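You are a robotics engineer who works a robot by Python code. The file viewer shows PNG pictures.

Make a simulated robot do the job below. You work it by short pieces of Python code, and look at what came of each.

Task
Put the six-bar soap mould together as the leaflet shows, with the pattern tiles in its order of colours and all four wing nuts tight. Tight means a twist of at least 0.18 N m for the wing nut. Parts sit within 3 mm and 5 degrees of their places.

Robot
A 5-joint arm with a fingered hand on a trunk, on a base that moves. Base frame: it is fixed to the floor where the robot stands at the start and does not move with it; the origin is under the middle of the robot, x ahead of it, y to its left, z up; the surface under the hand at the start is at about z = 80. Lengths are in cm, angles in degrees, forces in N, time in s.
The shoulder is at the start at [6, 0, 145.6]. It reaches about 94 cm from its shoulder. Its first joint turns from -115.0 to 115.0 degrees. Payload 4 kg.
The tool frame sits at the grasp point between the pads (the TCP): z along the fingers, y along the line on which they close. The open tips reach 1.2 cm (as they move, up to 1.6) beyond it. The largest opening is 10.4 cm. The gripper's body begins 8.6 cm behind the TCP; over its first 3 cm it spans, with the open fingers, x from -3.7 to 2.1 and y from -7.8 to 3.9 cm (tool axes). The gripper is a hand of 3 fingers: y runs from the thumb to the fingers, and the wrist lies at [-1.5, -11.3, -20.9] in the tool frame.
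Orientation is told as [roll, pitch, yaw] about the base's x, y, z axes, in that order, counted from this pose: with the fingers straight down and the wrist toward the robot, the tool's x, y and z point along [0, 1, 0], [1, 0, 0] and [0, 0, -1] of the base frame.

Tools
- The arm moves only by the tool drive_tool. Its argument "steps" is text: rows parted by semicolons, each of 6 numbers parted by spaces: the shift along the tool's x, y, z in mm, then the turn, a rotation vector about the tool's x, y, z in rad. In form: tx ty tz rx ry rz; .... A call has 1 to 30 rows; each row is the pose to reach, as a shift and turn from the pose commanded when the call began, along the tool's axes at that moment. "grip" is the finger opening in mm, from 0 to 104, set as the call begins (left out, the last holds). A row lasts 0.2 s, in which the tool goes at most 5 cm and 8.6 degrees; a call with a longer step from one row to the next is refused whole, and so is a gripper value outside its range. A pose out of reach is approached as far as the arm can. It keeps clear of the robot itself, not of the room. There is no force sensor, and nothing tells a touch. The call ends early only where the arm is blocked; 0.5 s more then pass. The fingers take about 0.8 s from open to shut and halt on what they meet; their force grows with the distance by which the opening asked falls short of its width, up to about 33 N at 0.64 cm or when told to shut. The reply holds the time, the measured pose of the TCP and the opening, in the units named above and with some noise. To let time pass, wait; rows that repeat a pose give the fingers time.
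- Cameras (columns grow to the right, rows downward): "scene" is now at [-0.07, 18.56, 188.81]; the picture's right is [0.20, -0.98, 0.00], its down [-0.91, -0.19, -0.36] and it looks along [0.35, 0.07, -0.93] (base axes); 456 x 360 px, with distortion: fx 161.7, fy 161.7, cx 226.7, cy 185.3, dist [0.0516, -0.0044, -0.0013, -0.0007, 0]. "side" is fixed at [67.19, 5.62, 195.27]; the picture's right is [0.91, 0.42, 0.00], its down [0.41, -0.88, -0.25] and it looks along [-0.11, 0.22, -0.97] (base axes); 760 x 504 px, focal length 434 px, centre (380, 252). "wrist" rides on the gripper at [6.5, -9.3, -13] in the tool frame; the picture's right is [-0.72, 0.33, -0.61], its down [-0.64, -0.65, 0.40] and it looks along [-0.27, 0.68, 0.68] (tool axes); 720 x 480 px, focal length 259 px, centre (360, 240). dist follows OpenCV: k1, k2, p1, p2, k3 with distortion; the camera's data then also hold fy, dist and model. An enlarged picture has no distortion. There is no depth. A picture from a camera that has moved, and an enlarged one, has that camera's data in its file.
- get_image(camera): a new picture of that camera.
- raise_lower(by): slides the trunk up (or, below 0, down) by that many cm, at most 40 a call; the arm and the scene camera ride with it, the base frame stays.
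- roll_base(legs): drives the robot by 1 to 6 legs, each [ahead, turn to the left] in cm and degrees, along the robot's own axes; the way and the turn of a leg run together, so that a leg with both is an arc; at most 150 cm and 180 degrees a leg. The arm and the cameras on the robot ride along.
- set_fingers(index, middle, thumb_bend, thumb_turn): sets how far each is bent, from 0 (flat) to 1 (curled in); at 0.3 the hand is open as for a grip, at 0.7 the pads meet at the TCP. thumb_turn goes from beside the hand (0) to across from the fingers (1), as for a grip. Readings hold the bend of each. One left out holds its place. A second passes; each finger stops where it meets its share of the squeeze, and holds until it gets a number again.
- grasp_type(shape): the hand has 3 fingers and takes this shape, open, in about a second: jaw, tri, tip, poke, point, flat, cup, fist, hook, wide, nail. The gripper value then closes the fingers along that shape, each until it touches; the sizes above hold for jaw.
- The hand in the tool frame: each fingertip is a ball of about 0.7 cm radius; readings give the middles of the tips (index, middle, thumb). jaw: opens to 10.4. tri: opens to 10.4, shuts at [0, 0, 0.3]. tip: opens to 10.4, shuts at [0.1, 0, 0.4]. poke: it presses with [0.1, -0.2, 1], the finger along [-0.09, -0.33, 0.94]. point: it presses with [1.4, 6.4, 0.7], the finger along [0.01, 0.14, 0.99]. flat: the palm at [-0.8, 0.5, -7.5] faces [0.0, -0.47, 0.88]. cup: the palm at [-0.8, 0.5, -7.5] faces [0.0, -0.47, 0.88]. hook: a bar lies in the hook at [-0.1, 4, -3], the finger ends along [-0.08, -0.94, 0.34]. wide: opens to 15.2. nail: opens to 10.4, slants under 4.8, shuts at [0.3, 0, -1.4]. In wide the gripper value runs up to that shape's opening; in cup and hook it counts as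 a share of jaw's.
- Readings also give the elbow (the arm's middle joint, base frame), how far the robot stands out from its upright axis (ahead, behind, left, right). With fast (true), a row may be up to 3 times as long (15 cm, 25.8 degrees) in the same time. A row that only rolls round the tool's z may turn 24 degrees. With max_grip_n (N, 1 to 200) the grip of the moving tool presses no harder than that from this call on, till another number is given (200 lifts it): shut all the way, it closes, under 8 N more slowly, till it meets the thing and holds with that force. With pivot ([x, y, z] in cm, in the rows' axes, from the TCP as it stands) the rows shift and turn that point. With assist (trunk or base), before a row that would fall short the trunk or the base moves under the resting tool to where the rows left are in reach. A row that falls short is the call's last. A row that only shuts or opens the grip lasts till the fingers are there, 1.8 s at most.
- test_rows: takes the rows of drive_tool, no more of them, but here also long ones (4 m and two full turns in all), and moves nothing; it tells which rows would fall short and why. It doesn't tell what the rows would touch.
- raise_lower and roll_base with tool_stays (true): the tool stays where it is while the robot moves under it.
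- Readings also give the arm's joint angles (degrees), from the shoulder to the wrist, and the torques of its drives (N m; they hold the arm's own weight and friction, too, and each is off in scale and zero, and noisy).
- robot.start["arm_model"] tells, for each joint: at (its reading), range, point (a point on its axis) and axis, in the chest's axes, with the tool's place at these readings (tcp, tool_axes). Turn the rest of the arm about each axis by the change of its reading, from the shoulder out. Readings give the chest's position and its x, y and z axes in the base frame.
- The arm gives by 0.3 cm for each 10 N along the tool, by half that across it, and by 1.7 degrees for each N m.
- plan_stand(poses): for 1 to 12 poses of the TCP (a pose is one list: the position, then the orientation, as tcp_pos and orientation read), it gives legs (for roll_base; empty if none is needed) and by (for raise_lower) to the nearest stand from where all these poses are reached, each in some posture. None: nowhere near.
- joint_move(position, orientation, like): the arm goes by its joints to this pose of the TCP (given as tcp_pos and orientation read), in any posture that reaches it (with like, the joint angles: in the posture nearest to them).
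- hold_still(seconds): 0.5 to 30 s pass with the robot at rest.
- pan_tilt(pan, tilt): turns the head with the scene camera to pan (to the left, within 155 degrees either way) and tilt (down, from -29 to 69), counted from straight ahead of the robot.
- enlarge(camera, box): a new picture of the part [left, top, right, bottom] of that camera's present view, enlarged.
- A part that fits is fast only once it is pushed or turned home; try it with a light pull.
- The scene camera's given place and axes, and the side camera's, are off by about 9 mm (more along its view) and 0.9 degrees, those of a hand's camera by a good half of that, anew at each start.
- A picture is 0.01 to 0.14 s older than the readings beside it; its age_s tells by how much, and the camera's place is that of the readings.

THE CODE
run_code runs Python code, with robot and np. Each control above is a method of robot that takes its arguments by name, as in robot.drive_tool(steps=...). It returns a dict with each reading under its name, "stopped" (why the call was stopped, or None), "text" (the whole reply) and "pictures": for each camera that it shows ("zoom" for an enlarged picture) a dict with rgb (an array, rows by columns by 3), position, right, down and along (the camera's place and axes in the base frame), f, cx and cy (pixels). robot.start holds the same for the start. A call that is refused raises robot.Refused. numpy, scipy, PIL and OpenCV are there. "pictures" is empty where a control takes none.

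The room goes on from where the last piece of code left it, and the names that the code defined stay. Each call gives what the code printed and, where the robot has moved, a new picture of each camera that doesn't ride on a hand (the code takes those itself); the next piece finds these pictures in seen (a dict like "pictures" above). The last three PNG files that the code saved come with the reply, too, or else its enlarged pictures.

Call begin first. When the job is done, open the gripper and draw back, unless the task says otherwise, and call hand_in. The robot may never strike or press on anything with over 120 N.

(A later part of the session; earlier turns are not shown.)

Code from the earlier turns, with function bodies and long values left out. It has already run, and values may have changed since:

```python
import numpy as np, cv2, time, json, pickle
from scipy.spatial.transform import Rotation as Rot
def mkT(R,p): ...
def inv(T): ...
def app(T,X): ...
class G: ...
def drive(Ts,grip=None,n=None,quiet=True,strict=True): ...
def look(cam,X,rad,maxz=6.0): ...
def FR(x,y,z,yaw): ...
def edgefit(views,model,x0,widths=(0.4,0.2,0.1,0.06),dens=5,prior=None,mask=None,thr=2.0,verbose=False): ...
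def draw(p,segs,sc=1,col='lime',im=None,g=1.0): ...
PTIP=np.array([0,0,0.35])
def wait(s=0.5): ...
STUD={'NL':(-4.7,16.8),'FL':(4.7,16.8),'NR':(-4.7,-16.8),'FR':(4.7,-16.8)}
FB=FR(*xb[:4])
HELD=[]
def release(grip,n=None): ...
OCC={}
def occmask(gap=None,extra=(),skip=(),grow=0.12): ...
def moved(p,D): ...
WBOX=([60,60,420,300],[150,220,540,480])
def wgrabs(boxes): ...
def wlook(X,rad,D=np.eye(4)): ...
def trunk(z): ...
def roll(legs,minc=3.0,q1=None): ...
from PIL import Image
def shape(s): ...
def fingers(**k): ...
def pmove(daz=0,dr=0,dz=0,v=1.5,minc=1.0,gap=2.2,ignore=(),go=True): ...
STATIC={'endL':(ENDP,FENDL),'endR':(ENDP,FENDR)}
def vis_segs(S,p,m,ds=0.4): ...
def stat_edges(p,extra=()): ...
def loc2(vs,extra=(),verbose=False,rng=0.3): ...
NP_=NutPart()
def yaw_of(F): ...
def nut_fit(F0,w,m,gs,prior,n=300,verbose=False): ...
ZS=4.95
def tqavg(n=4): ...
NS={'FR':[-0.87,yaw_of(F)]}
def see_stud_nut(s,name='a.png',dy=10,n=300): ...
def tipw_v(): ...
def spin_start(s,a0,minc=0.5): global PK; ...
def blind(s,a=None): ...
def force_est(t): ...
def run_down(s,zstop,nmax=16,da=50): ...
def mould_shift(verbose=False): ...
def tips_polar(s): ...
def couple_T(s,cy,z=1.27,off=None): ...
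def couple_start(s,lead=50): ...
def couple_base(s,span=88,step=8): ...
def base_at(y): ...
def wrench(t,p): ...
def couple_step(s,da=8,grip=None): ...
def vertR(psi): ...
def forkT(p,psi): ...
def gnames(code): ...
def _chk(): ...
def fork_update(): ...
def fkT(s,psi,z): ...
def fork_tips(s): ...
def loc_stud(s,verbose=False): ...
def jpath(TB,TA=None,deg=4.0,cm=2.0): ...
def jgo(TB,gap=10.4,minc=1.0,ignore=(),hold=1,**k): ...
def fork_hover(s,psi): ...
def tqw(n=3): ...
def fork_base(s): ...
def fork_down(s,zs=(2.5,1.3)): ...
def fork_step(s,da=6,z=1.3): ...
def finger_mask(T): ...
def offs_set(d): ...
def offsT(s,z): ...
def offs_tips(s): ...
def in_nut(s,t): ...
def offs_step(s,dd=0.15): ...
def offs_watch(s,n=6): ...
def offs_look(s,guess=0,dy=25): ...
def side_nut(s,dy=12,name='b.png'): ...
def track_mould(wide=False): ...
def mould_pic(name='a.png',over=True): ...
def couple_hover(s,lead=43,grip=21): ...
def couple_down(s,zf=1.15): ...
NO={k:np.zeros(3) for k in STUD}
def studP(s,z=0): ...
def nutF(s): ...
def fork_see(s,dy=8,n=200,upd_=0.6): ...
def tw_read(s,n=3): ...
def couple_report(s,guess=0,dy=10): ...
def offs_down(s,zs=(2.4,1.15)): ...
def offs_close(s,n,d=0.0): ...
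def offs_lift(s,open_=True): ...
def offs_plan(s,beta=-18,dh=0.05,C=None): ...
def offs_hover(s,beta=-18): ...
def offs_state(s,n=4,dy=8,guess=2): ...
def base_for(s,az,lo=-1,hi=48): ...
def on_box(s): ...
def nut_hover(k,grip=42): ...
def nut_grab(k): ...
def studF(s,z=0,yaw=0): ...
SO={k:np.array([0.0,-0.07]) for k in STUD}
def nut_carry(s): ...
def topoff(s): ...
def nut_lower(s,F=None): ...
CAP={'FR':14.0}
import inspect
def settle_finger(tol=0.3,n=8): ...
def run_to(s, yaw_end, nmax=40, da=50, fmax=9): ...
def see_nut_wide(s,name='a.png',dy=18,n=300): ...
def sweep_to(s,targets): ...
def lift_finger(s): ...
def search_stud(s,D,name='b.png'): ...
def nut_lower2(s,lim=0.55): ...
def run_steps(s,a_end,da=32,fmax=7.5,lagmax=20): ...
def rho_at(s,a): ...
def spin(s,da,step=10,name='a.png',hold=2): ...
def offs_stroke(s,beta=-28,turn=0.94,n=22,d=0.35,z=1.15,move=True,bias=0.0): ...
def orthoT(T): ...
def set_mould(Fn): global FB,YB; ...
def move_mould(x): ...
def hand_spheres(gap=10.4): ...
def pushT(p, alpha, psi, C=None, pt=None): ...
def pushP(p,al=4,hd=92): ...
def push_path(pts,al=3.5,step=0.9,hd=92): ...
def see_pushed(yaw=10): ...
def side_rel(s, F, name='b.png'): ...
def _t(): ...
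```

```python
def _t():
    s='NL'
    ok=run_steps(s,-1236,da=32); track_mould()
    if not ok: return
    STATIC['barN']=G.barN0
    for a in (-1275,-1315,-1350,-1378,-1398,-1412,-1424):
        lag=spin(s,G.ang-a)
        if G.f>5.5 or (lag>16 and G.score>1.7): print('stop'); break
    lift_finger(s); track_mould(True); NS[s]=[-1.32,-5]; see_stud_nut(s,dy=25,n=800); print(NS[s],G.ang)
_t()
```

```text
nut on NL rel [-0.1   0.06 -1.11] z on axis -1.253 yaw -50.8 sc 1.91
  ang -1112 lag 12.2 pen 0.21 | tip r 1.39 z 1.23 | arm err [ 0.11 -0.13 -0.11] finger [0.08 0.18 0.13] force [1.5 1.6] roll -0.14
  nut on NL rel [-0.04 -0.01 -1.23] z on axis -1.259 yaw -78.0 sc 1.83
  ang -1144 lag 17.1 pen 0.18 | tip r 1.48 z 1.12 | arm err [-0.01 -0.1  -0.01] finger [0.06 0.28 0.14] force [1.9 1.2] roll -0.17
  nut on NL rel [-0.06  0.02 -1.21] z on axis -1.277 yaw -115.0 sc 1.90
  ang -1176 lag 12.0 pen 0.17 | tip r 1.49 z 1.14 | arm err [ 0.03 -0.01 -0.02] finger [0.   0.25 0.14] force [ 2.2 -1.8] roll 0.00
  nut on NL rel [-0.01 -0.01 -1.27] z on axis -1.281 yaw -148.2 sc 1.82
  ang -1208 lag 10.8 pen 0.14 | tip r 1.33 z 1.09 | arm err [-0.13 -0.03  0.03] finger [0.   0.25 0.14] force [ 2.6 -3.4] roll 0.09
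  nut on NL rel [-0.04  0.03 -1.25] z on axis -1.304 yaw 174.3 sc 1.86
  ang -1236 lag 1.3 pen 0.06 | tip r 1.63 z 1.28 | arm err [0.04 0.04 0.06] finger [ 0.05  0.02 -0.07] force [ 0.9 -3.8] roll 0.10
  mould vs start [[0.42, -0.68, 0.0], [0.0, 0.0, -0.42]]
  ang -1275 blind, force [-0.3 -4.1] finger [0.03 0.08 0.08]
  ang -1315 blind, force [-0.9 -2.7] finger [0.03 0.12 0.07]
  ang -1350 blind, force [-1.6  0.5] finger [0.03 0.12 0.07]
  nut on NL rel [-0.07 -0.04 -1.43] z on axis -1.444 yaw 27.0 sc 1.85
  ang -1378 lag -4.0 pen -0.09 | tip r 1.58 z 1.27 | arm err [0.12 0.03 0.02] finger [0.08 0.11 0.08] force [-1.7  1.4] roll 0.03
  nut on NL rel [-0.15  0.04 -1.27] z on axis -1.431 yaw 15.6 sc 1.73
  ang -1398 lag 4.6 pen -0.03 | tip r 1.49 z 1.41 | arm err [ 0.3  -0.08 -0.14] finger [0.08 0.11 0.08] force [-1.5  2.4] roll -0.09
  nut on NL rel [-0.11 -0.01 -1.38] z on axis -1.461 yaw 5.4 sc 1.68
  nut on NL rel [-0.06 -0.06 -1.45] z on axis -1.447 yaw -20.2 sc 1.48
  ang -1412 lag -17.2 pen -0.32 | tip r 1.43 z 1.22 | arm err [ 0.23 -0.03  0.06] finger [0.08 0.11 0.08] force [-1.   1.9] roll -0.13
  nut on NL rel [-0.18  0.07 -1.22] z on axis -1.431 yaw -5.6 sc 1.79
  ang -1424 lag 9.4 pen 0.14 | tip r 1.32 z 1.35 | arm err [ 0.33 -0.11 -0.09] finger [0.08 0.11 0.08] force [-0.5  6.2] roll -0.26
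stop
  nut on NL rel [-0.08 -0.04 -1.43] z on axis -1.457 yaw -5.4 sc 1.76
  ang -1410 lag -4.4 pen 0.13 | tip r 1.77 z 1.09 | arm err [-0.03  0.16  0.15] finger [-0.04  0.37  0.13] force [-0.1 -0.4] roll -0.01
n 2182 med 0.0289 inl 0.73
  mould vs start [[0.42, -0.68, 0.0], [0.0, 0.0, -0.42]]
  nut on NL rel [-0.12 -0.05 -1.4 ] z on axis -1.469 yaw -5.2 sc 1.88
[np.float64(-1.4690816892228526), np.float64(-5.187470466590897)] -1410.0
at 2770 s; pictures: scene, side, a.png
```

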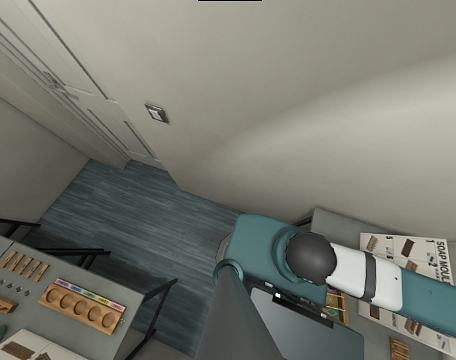

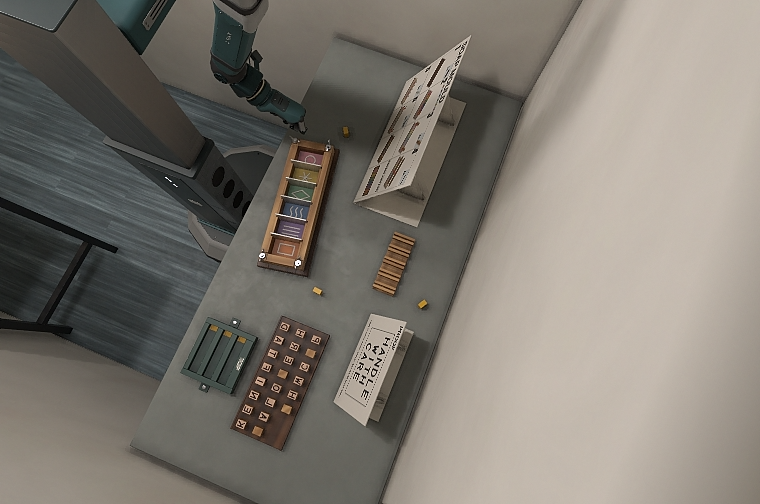

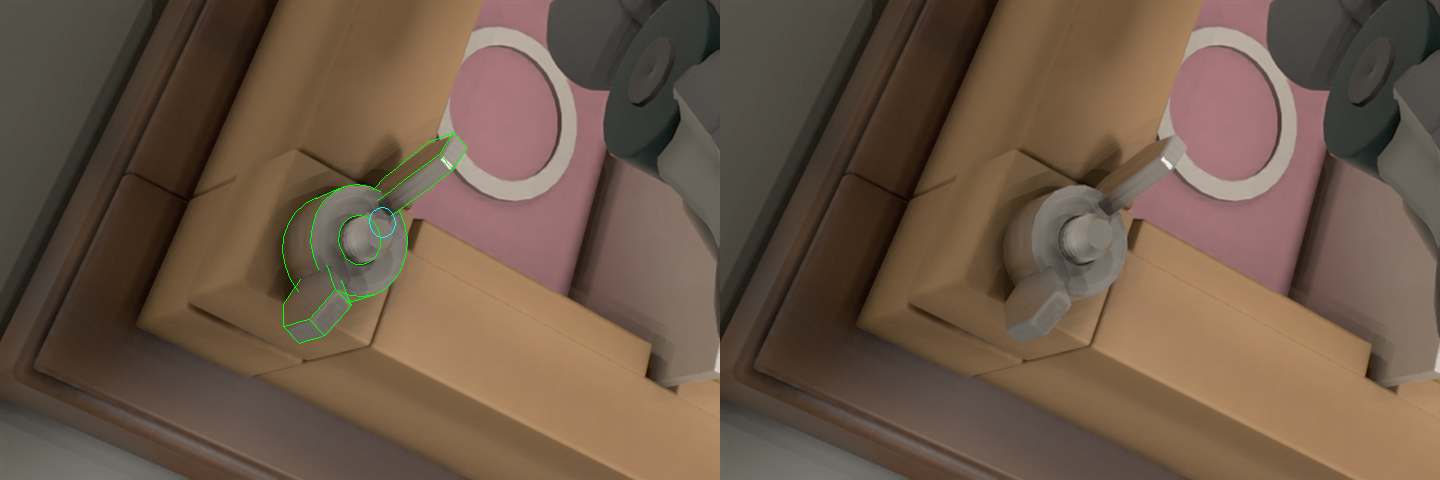

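```python
def _t():
    s='NL'; wgrabs(WBOX[:1])
    vs=[wlook(app(FB,[-2.8,15.8,3]),5.5),wlook(app(FB,[0,9.8,2.5]),7),wlook(app(FB,[2.5,15.8,3]),5)]
    keep=STATIC.pop('barN')
    try: D=loc2(vs,(),True,0.5)
    finally: STATIC['barN']=keep
    print(np.round(D[:3,3],2))
    w=wlook(studP(s,-0.5),2.6,D); NS[s]=[-1.33,-5.2]; F=nut_fit(nutF(s),w,finger_mask(D@G.Tp),(0.15,0.15,0.15,0,0,3),(0.3,0.3,0.3,0,0,10),500); print('nut rel',np.round(app(inv(FB@FR(*STUD[s],ZS,0)),F[:3,3]),3),G.score)
    P,F=keep; ws=[moved(w,D) for w in vs]
    Fr=inv(FB)@F; piv=FB@FR(Fr[0,3],-16.8,2,0)
    def mv(x): return piv@mkT(Rot.from_rotvec([x[0]/33.6,0,-x[1]/33.6]).as_matrix(),np.array([0,x[2],0]))@inv(piv)
    mk=occmask(skip=[j for j in OCC if j.startswith('barN')]); ms=P.mask(F)
    S={id(p):vis_segs([(app(F,a),app(F,b)) for a,b in P.E],p,lambda p,X,uv: mk(p,X,uv)&ms(p,X,uv)) for p in ws}
    x=edgefit(ws,lambda x,p:[(app(mv(x),a),app(mv(x),b)) for a,b in S[id(p)]],np.zeros(3),widths=(0.25,0.12,0.06),dens=5,prior=(0.5,0.5,0.5),verbose=True); print('lift, sideways, lengthwise',np.round(x,3))
    STATIC['barN']=(P,orthoT(mv(x)@F))
    Image.fromarray(np.hstack([np.array(draw(w,stat_edges(w),g=0.7)) for w in ws[:2]])).save('b.png')
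    w=wlook(app(FB,[-5.3,17.3,1.8]),2.5,D); draw(w,[],g=0.6).save('c.png')
    mould_pic('a.png')
_t()
```

```text
n 328 med 0.0119 inl 0.88
[ 0.51  0.42 -0.2 ]
nut rel [ 0.07 -0.   -1.43] 1.8700739992396225
n 307 med 0.0091 inl 0.93
lift, sideways, lengthwise [-0.16  0.2   0.03]
at 2770 s; pictures: b.png, c.png, a.png
```

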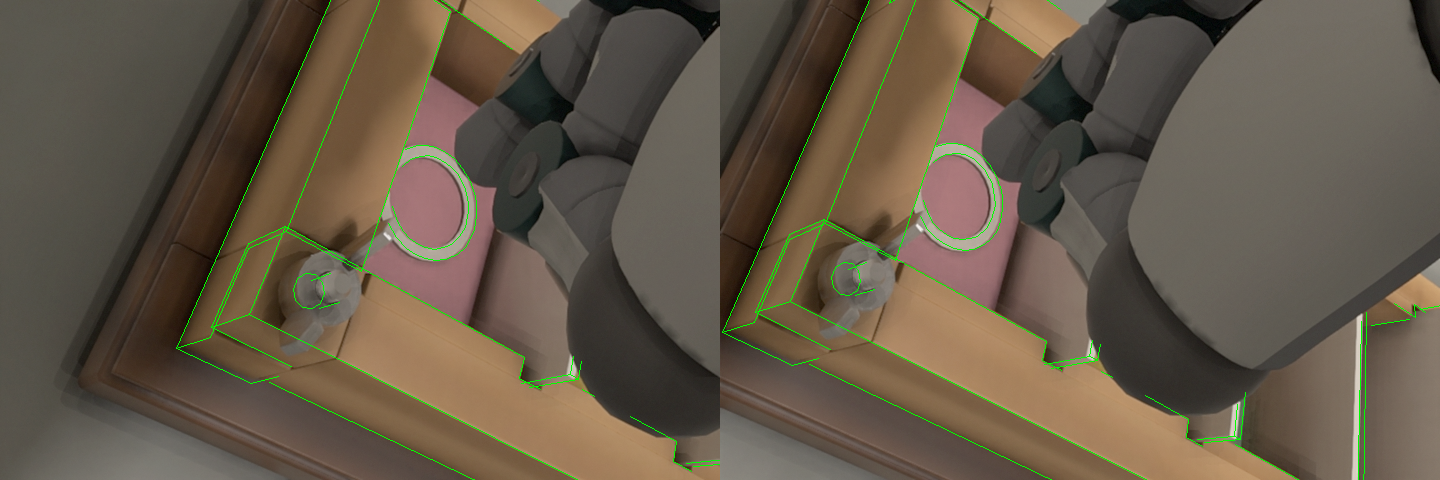

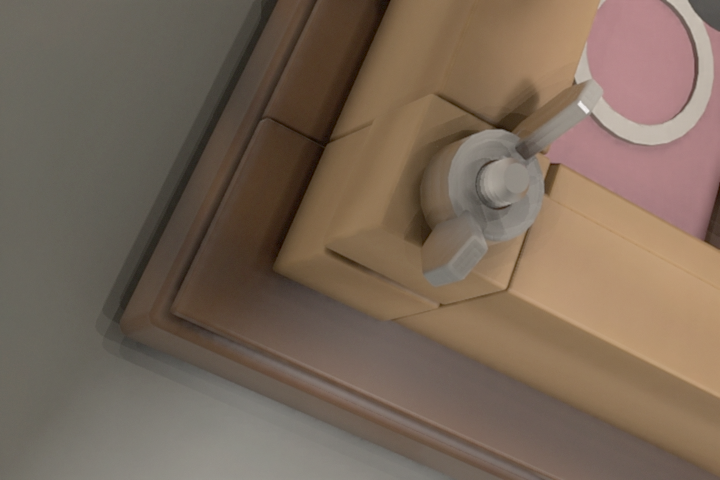

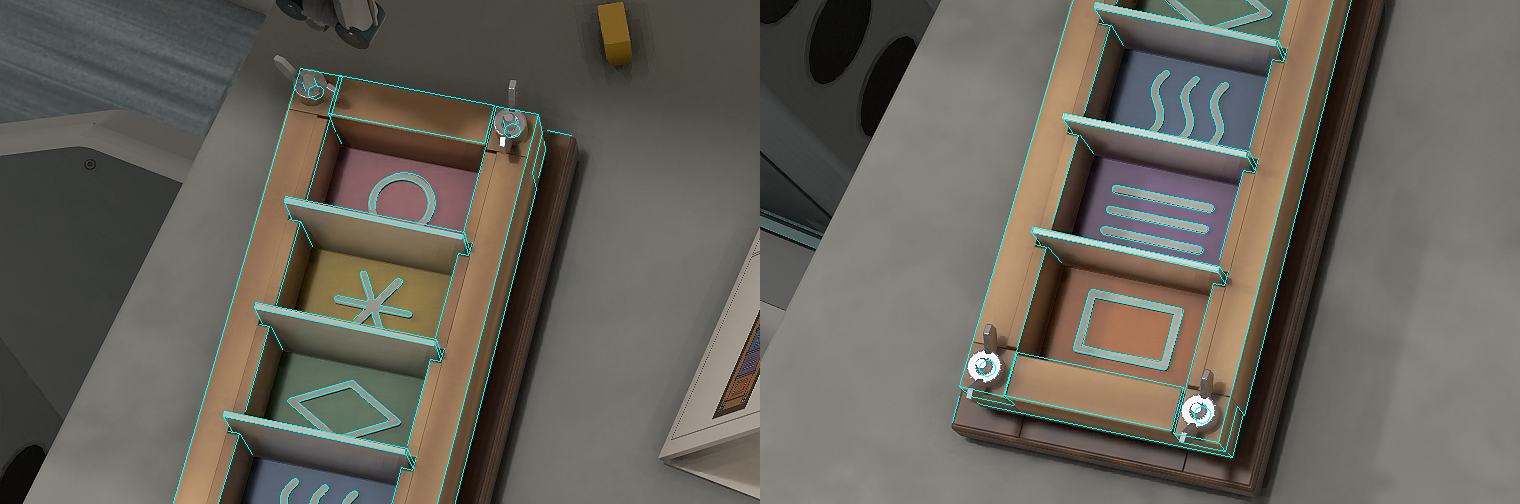

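```python
def side_part(k,ys=(-10,10),rad=8,lift=False):
    P,F=STATIC[k]; ws=[look('side',app(FB,[0,y,2.5]),rad) for y in ys]
    piv=FB@FR(*(inv(FB)@F)[:2,3],2,0); mv=lambda x: piv@FR(x[0],x[1],0,x[2])@inv(piv)
    mk=occmask(skip=[j for j in OCC if j.startswith(k)]); ms=P.mask(F)
    S={id(p):vis_segs([(app(F,a),app(F,b)) for a,b in P.E],p,lambda p,X,uv: mk(p,X,uv)&ms(p,X,uv)) for p in ws}
    x=edgefit(ws,lambda x,p:[(app(mv(x),a),app(mv(x),b)) for a,b in S[id(p)]],np.zeros(3),widths=(0.2,0.1,0.06),dens=5,prior=(0.5,0.5,2),verbose=True)
    Fn=orthoT(mv(x)@F); print(k,np.round(x,3),'in the mould',np.round((inv(FB)@Fn)[:3,3],2),round(yaw_of(inv(FB)@Fn),2)); return Fn
def _t():
    s='NL'; STATIC['barN']=G.barN0
    Fn=side_part('barN'); STATIC['barN']=(G.barN0[0],Fn); side_part('barF')
    track_mould(True); SO[s]=np.array([0.,-0.0]); NS[s]=[-1.33,-5.2]; see_stud_nut(s,dy=6,n=400); print(np.round(G.D[:3,3],2))
_t()
```

```text
n 481 med 0.003 inl 0.92
barN [ 0.07 -0.03 -0.17] in the mould [-4.69 -0.05  0.05] -0.17
n 653 med 0.0068 inl 0.97
barF [ 0.   -0.07 -0.  ] in the mould [ 4.83 -0.14  0.07] -0.03
n 2240 med 0.0147 inl 0.81
  mould vs start [[0.42, -0.68, 0.0], [0.0, 0.0, -0.42]]
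  nut on NL rel [ 0.03 -0.01 -1.39] z on axis -1.350 yaw -5.3 sc 1.87
[ 0.46  0.6  -0.24]
at 2770 s; pictures: a.png
```

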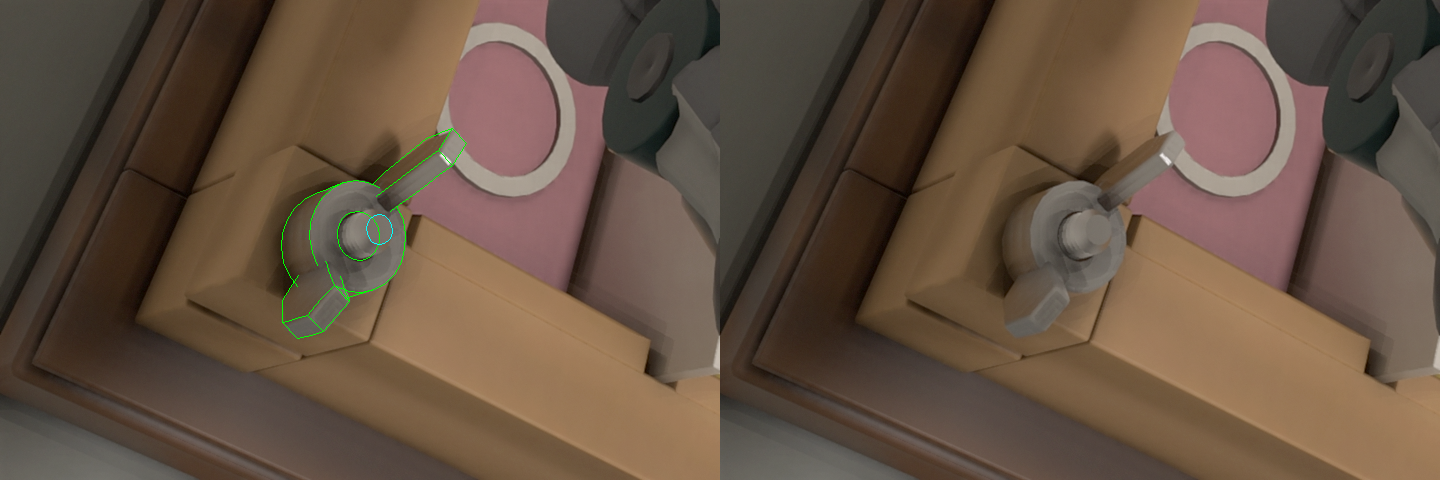

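```python
def _t():
    s='NL'; NS[s]=[-1.32,-5.3]; NO[s]=np.zeros(3)
    p=app(G.Tc,PTIP); pmove(dz=studP(s,7)[2]-p[2],minc=0.3,gap=0.5)
    shape('jaw'); fingers(index=0.95); wait(1.5)
    d=base_for(s,26); print(d); roll([[d,0]]); trunk(140)
    offs_stroke(s,move=False,n=22,bias=-0.05)
_t()
```

```text
pmove {}
-13.09834670360248
legs [[-13.1, 0.0]] margins {'right': 33.5, 'left': 11.5, 'table': 11.6, 't2': 21.1, 'leg': 15.6} q1 91 arm {'studNL': 7.2, 'studFL': 6.2, 'endL': 7.6, 'barF': 7.6, 'din2': 6.5, 'din3': 6.2, 'din4': 6.2, 'onFL': 6.1, 'onFLh': 6.9}
base [-9.22 28.54 93.2 ]
[[0.42, -1.28, -4.95], [-1.11, 2.0, 0.41], [0.81, -1.57, 0.43]]
az 26.5 cy 56.7 pitch 13 lean -14.3 err 0.02
jgo {}
  nut on NL rel [ 0.01  0.02 -1.3 ] z on axis -1.289 yaw -5.2 sc 1.84
az 26.5 cy 56.8 pitch 13 lean -14.3 err 0.02
{'studNL': 0.6, 'endL': 0.1, 'barN': -0.0}
jgo {'studNL': 1.1, 'endL': 2.3, 'barN': 2.2}
   tips in nut [[-1.81, -1.01, 3.64], [1.64, 1.1, 3.36]]
   tips in nut [[-1.73, -1.05, 2.52], [1.72, 1.06, 2.23]] [-0.02  0.04  0.09]
   tips in nut [[-1.7, -1.03, 2.35], [1.75, 1.07, 2.07]] [ 0.01  0.04 -0.07]
   tips in nut [[-1.58, -0.95, 1.16], [1.88, 1.15, 0.89]] [ 0.14  0.11 -0.01]
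   tips in nut [[-1.78, -1.06, 1.17], [1.61, 1.09, 0.9]] [-0.07  0.03 -0.  ]
   t 2793.5 mid [-1.17, 1.68, 0.42] thumb [0.82, 0.21, -0.08] twist 0.15 force [-0.   8.5  1.4] roll 0.37
   t 2794.0 mid [-1.17, 1.68, 0.42] thumb [0.82, 0.21, -0.08] twist 0.14 force [-0.2  7.8  3.9] roll 0.34
   t 2794.5 mid [-1.17, 1.68, 0.42] thumb [0.82, 0.21, -0.08] twist 0.18 force [0.9 5.9 3. ] roll 0.30
   t 2795.0 mid [-1.17, 1.68, 0.42] thumb [0.82, 0.21, -0.08] twist 0.11 force [0.2 7.3 3.4] roll 0.29
  twist 0.164 force [1.1 6.7 1.9] | nut -15.2 (0.0) | tips [[-1.29, -0.16, 1.32], [1.15, 0.6, 0.84]] | mid [-1.15, 1.85, 0.44] thumb [0.77, 0.21, -0.19] jit [0.17 0.02]
n 2223 med 0.0152 inl 0.81
  mould vs start [[0.5, -0.57, 0.0], [0.0, 0.0, -0.85]]
  nut on NL rel [-0.02  0.03 -1.27] z on axis -1.306 yaw -30.0 sc 1.85
== stroke -5.2 -> -30.0 twist 0.164
at 2800 s; pictures: scene, side, a.png
```

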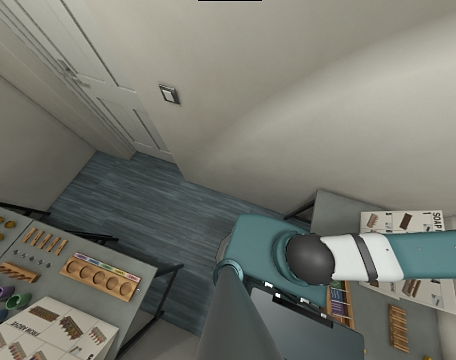

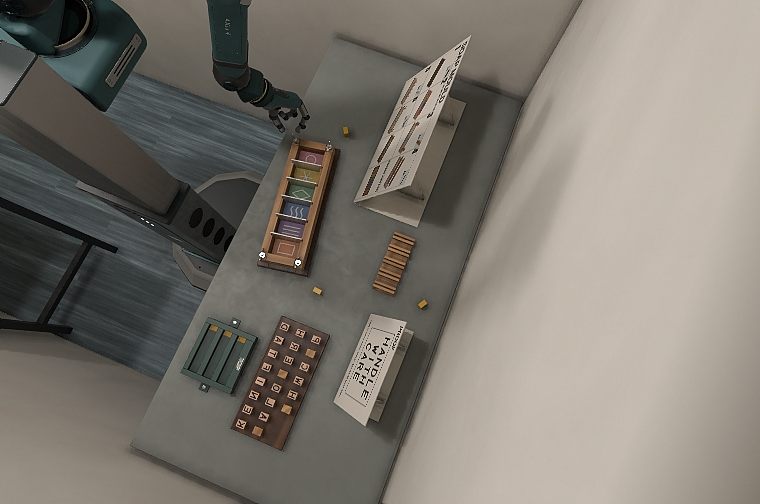

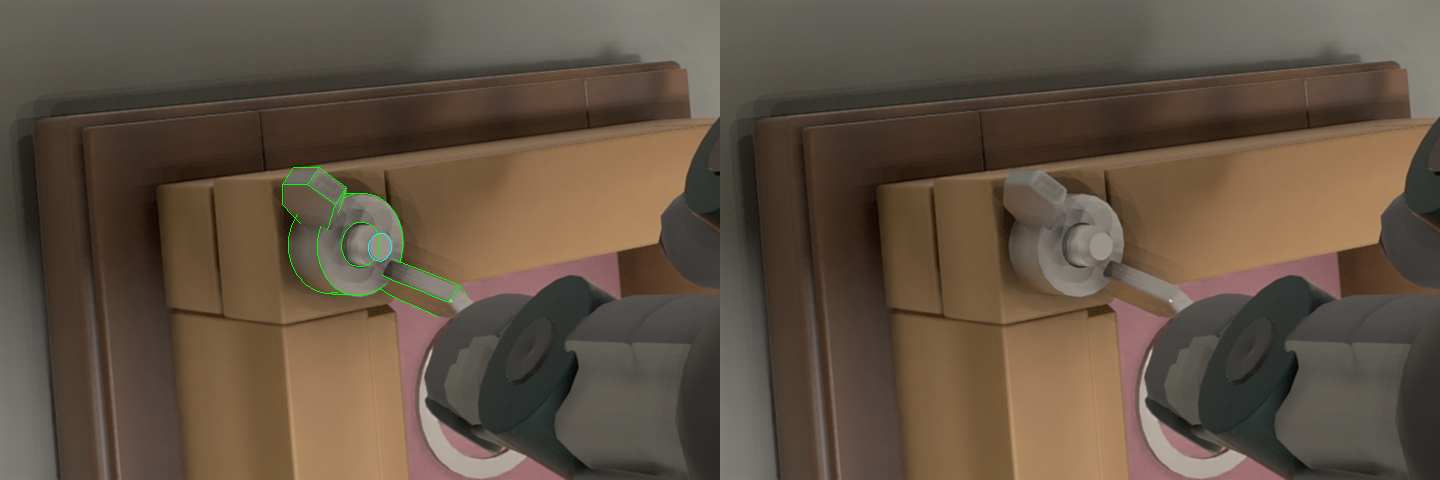

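```python
offs_stroke('NL',move=False,n=22,bias=-0.08,z=1.22)
```

```text
[[0.52, -1.16, -4.85], [-1.11, 1.93, 0.38], [0.79, -1.62, 0.24]]
az 26.5 cy 32.0 pitch 3 lean -4.8 err 0.02
jgo {'studNL': 3.9}
  nut on NL rel [-0.07  0.07 -1.15] z on axis -1.301 yaw -30.0 sc 1.82
az 26.6 cy 32.0 pitch 3 lean -4.8 err 0.02
{'studNL': 0.6, 'endL': 0.3, 'barN': 0.3}
jgo {'studNL': 1.4, 'endL': 2.6, 'barN': 2.6}
   tips in nut [[-1.92, -1.24, 3.82], [1.43, 0.98, 3.63]]
   tips in nut [[-1.65, -1.03, 2.47], [1.71, 1.19, 2.28]] [ 0.1   0.08 -0.02]
   tips in nut [[-1.65, -1.03, 2.49], [1.7, 1.19, 2.3]] [0.1  0.08 0.  ]
   tips in nut [[-1.77, -1.18, 2.45], [1.59, 1.04, 2.26]] [-0.08  0.01 -0.04]
   tips in nut [[-1.64, -1.23, 1.18], [1.71, 1.0, 1.0]] [ 0.01 -0.09 -0.12]
   tips in nut [[-1.86, -1.24, 1.43], [1.5, 0.98, 1.25]] [-0.18  0.    0.13]
   tips in nut [[-1.52, -1.23, 1.17], [1.83, 1.0, 1.0]] [ 0.11 -0.15 -0.12]
   tips in nut [[-1.61, -1.15, 1.18], [1.73, 1.09, 1.01]] [ 0.08 -0.03 -0.11]
   t 2815.6 mid [-1.15, 1.47, 0.71] thumb [0.8, -0.67, 0.24] twist 0.14 force [0.1 3.4 0.5] roll 0.24
   t 2816.2 mid [-1.15, 1.47, 0.71] thumb [0.8, -0.67, 0.24] twist 0.29 force [0.5 2.5 0.4] roll 0.33
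   t 2816.7 mid [-1.15, 1.47, 0.71] thumb [0.8, -0.67, 0.24] twist 0.26 force [ 1.7  2.1 -1.9] roll 0.27
   t 2817.2 mid [-1.15, 1.47, 0.71] thumb [0.8, -0.67, 0.24] twist 0.26 force [-0.5  4.2  0.4] roll 0.37
  nut on NL rel [ 0.12  0.18 -1.23] z on axis -1.163 yaw -32.7 sc 1.32
  twist 0.294 force [ 1.1  2.8 -1. ] | nut -32.7 (1.3) | tips [[-1.45, -0.46, 1.36], [1.24, 0.61, 0.93]] | mid [-1.15, 1.47, 0.71] thumb [0.8, -0.67, 0.24] jit [0. 0.]
n 2246 med 0.0152 inl 0.81
  mould vs start [[0.5, -0.57, 0.0], [0.0, 0.0, -0.85]]
  nut on NL rel [-0.04  0.06 -1.18] z on axis -1.292 yaw -40.5 sc 1.87
== stroke -30.0 -> -40.5 twist 0.294
at 2823 s; pictures: scene, side, a.png
```

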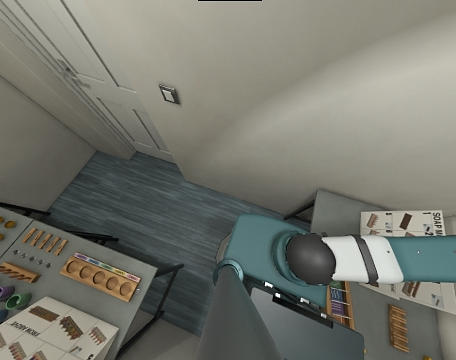

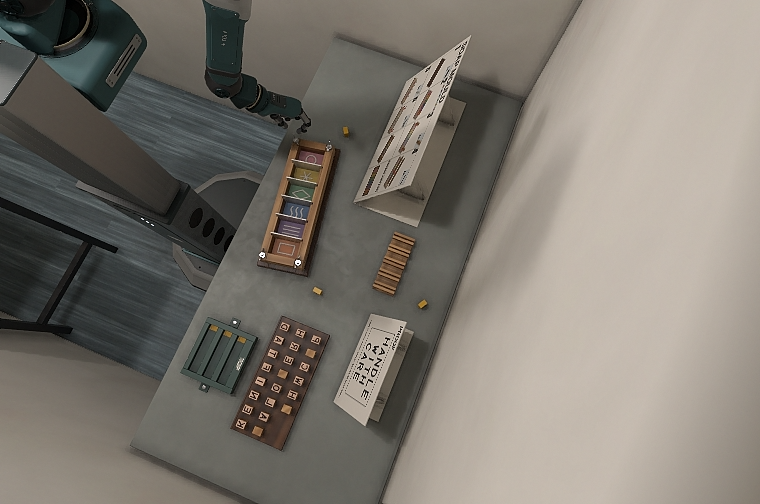

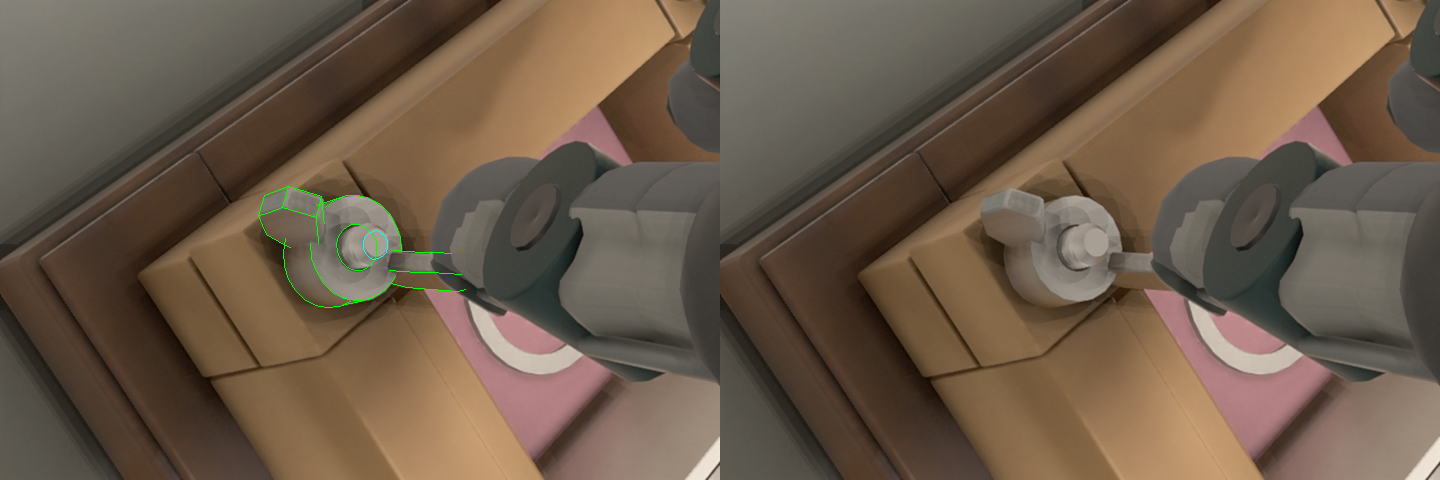

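```python
offs_stroke('NL',n=26,d=0.25,bias=-0.08,z=1.2)
```

```text
[[0.52, -1.16, -4.85], [-1.06, 2.01, 0.37], [0.87, -1.45, 0.31]]
az 26.6 cy 21.5 pitch -5 lean 2.0 err 0.00
jgo {}
  nut on NL rel [-0.01  0.06 -1.26] z on axis -1.301 yaw -40.3 sc 1.87
az 26.6 cy 21.7 pitch -5 lean 1.9 err 0.01
{'studNL': 0.7, 'endL': 0.6, 'barN': 0.6}
jgo {'studNL': 1.6, 'endL': 2.7, 'barN': 2.7}
   tips in nut [[-1.71, -0.92, 3.54], [1.61, 1.22, 3.72]]
   tips in nut [[-1.53, -0.83, 2.05], [1.79, 1.31, 2.24]] [ 0.18  0.07 -0.22]
   tips in nut [[-1.7, -1.0, 2.48], [1.63, 1.14, 2.65]] [-0.06  0.05  0.2 ]
   tips in nut [[-1.55, -1.05, 2.11], [1.78, 1.1, 2.32]] [ 0.02 -0.09 -0.16]
   tips in nut [[-1.76, -1.08, 2.47], [1.56, 1.07, 2.64]] [-0.16  0.03  0.19]
   tips in nut [[-1.78, -1.14, 1.02], [1.55, 1.0, 1.2]] [-0.21 -0.01 -0.06]
   tips in nut [[-1.54, -0.9, 1.1], [1.79, 1.24, 1.28]] [0.13 0.02 0.02]
   tips in nut [[-1.71, -1.02, 1.04], [1.61, 1.13, 1.24]] [-0.08  0.04 -0.03]
   t 2837.3 mid [-1.12, 1.35, 0.63] thumb [1.0, -0.39, 0.23] twist 0.39 force [0.1 3.2 0.2] roll 0.40
   t 2837.8 mid [-1.12, 1.35, 0.63] thumb [1.07, -0.43, 0.22] twist 0.34 force [-1.   4.5  0.7] roll 0.42
   t 2838.3 mid [-1.12, 1.35, 0.63] thumb [1.07, -0.43, 0.22] twist 0.39 force [-0.3  4.   0.8] roll 0.44
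   t 2838.8 mid [-1.12, 1.35, 0.63] thumb [1.07, -0.43, 0.22] twist 0.31 force [-0.8  4.1  1.1] roll 0.39
  twist 0.333 force [-0.4  4.5  0.3] | nut -50.3 (0.0) | tips [[-1.53, -0.55, 1.43], [1.09, 0.52, 1.1]] | mid [-1.12, 1.35, 0.63] thumb [1.07, -0.43, 0.22] jit [0. 0.]
n 2219 med 0.0149 inl 0.81
  mould vs start [[0.5, -0.56, 0.0], [0.0, 0.0, -0.86]]
  nut on NL rel [ 0.    0.04 -1.3 ] z on axis -1.314 yaw -56.9 sc 1.87
== stroke -40.3 -> -56.9 twist 0.333
at 2844 s; pictures: scene, side, a.png
```

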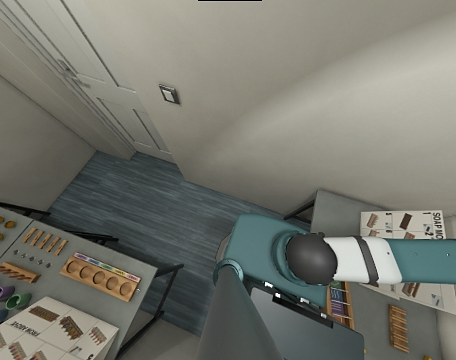

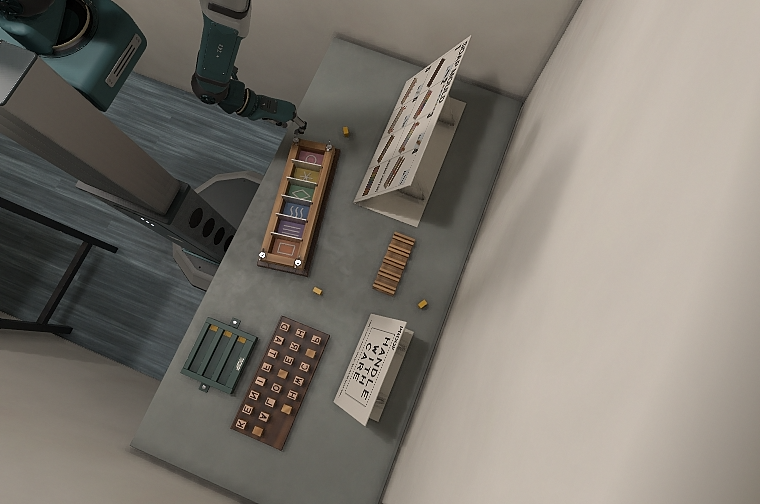

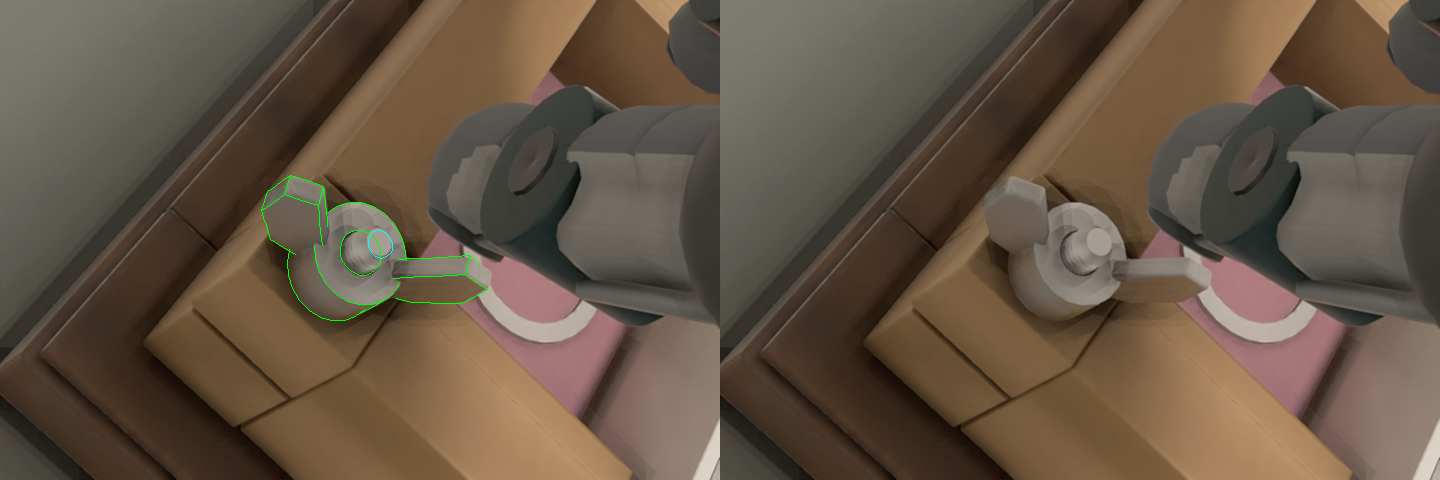

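```python
offs_stroke('NL',n=26,d=0.3,bias=-0.08,z=1.2)
```

```text
pmove {}
legs [[12.8, 0.0]] margins {'right': 33.4, 'left': 11.9, 'table': 11.7, 't2': 21.0, 'leg': 15.9} q1 69 arm {'studNL': 5.6, 'studFL': 6.8, 'endL': 7.1, 'barN': 7.1, 'onFL': 6.8, 'onFLh': 7.4}
base [-9.64 41.12 93.4 ]
[[0.51, -1.19, -4.89], [-1.15, 2.03, 0.4], [0.8, -1.71, 0.34]]
az 4.9 cy 5.1 pitch -1 lean -2.0 err 0.02
jgo {}
  nut on NL rel [ 0.01  0.06 -1.3 ] z on axis -1.350 yaw -56.9 sc 1.85
az 4.9 cy 5.1 pitch -1 lean -2.0 err 0.02
{'studNL': 0.7, 'endL': 0.5, 'barN': 0.5}
jgo {'studNL': 1.6, 'endL': 2.8, 'barN': 2.7}
   tips in nut [[-1.93, -1.24, 3.42], [1.54, 1.15, 3.52]]
   tips in nut [[-1.62, -1.08, 2.17], [1.86, 1.3, 2.25]] [ 0.2  -0.04 -0.12]
   tips in nut [[-1.75, -1.24, 2.25], [1.73, 1.14, 2.33]] [-0.01 -0.01 -0.04]
   tips in nut [[-1.81, -1.37, 1.14], [1.67, 1.0, 1.21]] [-0.15 -0.03  0.05]
   tips in nut [[-1.68, -1.22, 1.09], [1.8, 1.16, 1.18]] [ 0.05 -0.07  0.01]
   t 2860.6 mid [-1.22, 1.31, 0.72] thumb [0.83, -0.52, 0.17] twist 0.29 force [ 2.1  2.8 -0.8] roll 0.34
   t 2861.1 mid [-1.22, 1.31, 0.72] thumb [0.83, -0.52, 0.17] twist 0.34 force [ 2.4  3.3 -1.3] roll 0.40
   t 2861.6 mid [-1.22, 1.31, 0.72] thumb [0.83, -0.52, 0.17] twist 0.31 force [ 1.9  3.1 -0.4] roll 0.37
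   t 2862.1 mid [-1.22, 1.31, 0.72] thumb [0.83, -0.52, 0.17] twist 0.33 force [ 2.   3.9 -0.1] roll 0.42
  nut on NL rel [-0.06 -0.07 -1.83] z on axis -1.831 yaw -85.6 sc 1.44
  twist 0.352 force [ 2.   3.7 -0.6] | nut -85.6 (1.4) | tips [[-0.99, -1.02, 1.28], [1.04, 0.86, 0.84]] | mid [-1.22, 1.31, 0.72] thumb [0.83, -0.52, 0.17] jit [0. 0.]
n 2220 med 0.0154 inl 0.79
  mould vs start [[0.55, -0.55, 0.0], [0.0, 0.0, -1.19]]
  nut on NL rel [ 0.01  0.07 -1.29] z on axis -1.357 yaw -69.4 sc 1.82
== stroke -56.9 -> -69.4 twist 0.352
at 2867 s; pictures: scene, side, a.png
```

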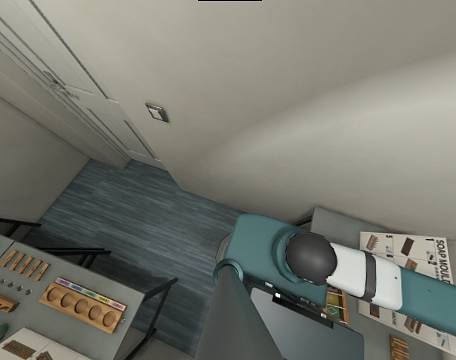

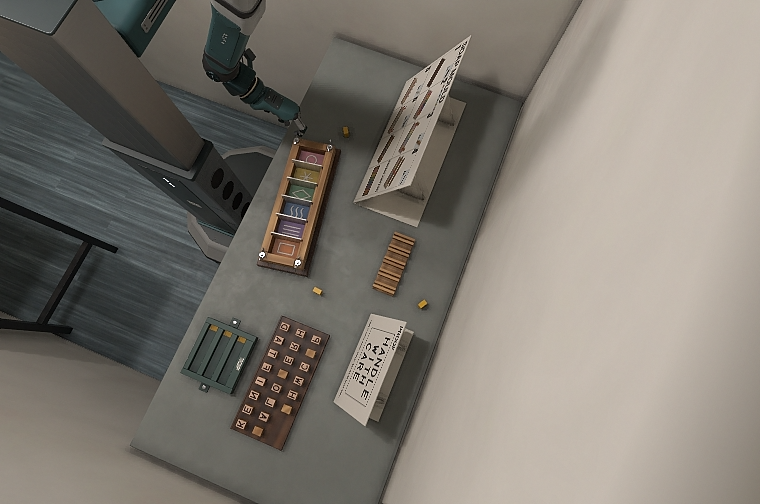

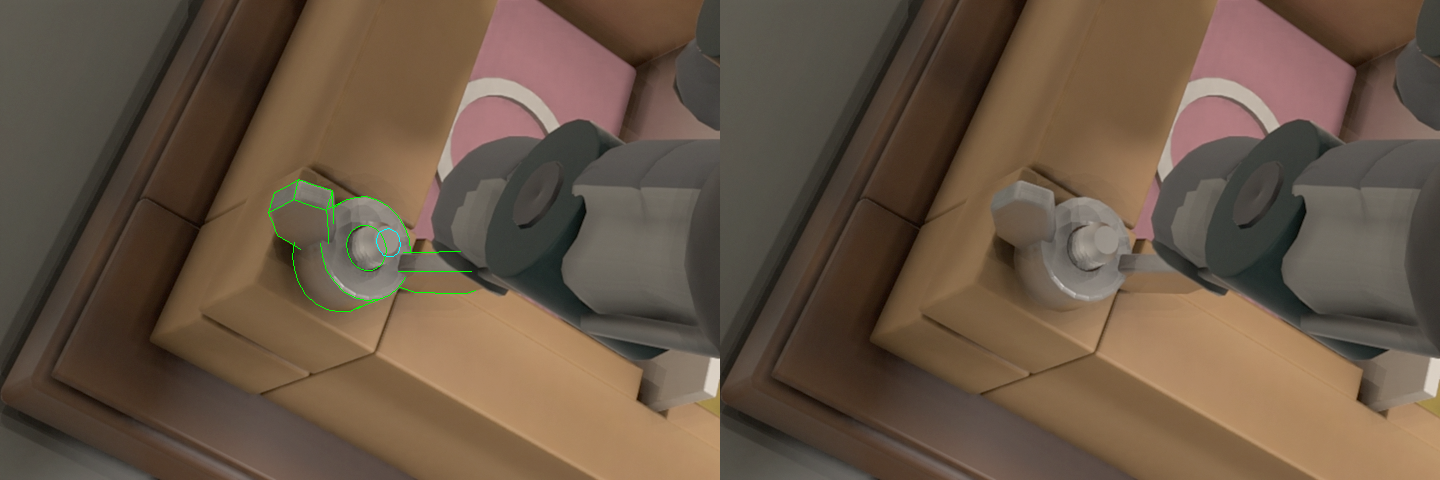

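```python
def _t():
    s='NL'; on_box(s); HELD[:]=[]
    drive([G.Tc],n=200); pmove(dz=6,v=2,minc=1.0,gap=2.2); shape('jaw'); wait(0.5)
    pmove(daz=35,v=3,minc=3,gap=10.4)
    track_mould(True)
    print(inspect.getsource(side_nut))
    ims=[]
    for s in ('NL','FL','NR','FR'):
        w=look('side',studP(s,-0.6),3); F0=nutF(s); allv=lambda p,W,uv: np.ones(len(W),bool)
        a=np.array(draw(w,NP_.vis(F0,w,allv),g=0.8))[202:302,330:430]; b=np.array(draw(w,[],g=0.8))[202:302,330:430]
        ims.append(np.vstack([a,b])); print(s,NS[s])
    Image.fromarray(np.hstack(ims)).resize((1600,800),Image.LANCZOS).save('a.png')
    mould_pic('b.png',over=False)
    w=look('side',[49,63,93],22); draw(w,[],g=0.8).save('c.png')
_t()
```

```text
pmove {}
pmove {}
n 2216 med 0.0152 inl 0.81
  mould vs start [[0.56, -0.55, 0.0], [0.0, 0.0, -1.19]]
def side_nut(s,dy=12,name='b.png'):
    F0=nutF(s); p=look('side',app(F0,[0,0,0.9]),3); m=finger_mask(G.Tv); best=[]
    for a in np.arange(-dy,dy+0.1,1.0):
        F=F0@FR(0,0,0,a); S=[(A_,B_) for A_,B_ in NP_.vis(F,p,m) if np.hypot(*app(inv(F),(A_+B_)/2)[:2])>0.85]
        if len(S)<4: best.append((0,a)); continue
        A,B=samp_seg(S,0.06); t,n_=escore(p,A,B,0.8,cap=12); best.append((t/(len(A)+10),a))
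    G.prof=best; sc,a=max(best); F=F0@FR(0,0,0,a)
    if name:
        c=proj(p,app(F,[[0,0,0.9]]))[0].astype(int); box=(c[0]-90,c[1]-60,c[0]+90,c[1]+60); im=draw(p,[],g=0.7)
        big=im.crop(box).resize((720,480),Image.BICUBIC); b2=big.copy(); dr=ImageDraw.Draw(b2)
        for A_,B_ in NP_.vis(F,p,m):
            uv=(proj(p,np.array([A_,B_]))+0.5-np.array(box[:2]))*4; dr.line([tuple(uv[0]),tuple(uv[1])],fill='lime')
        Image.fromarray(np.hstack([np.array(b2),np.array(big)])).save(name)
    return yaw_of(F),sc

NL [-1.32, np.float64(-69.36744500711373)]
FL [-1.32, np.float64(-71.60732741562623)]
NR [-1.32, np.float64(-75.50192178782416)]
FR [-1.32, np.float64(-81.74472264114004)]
at 2875 s; pictures: scene, side, a.png, b.png, c.png
```

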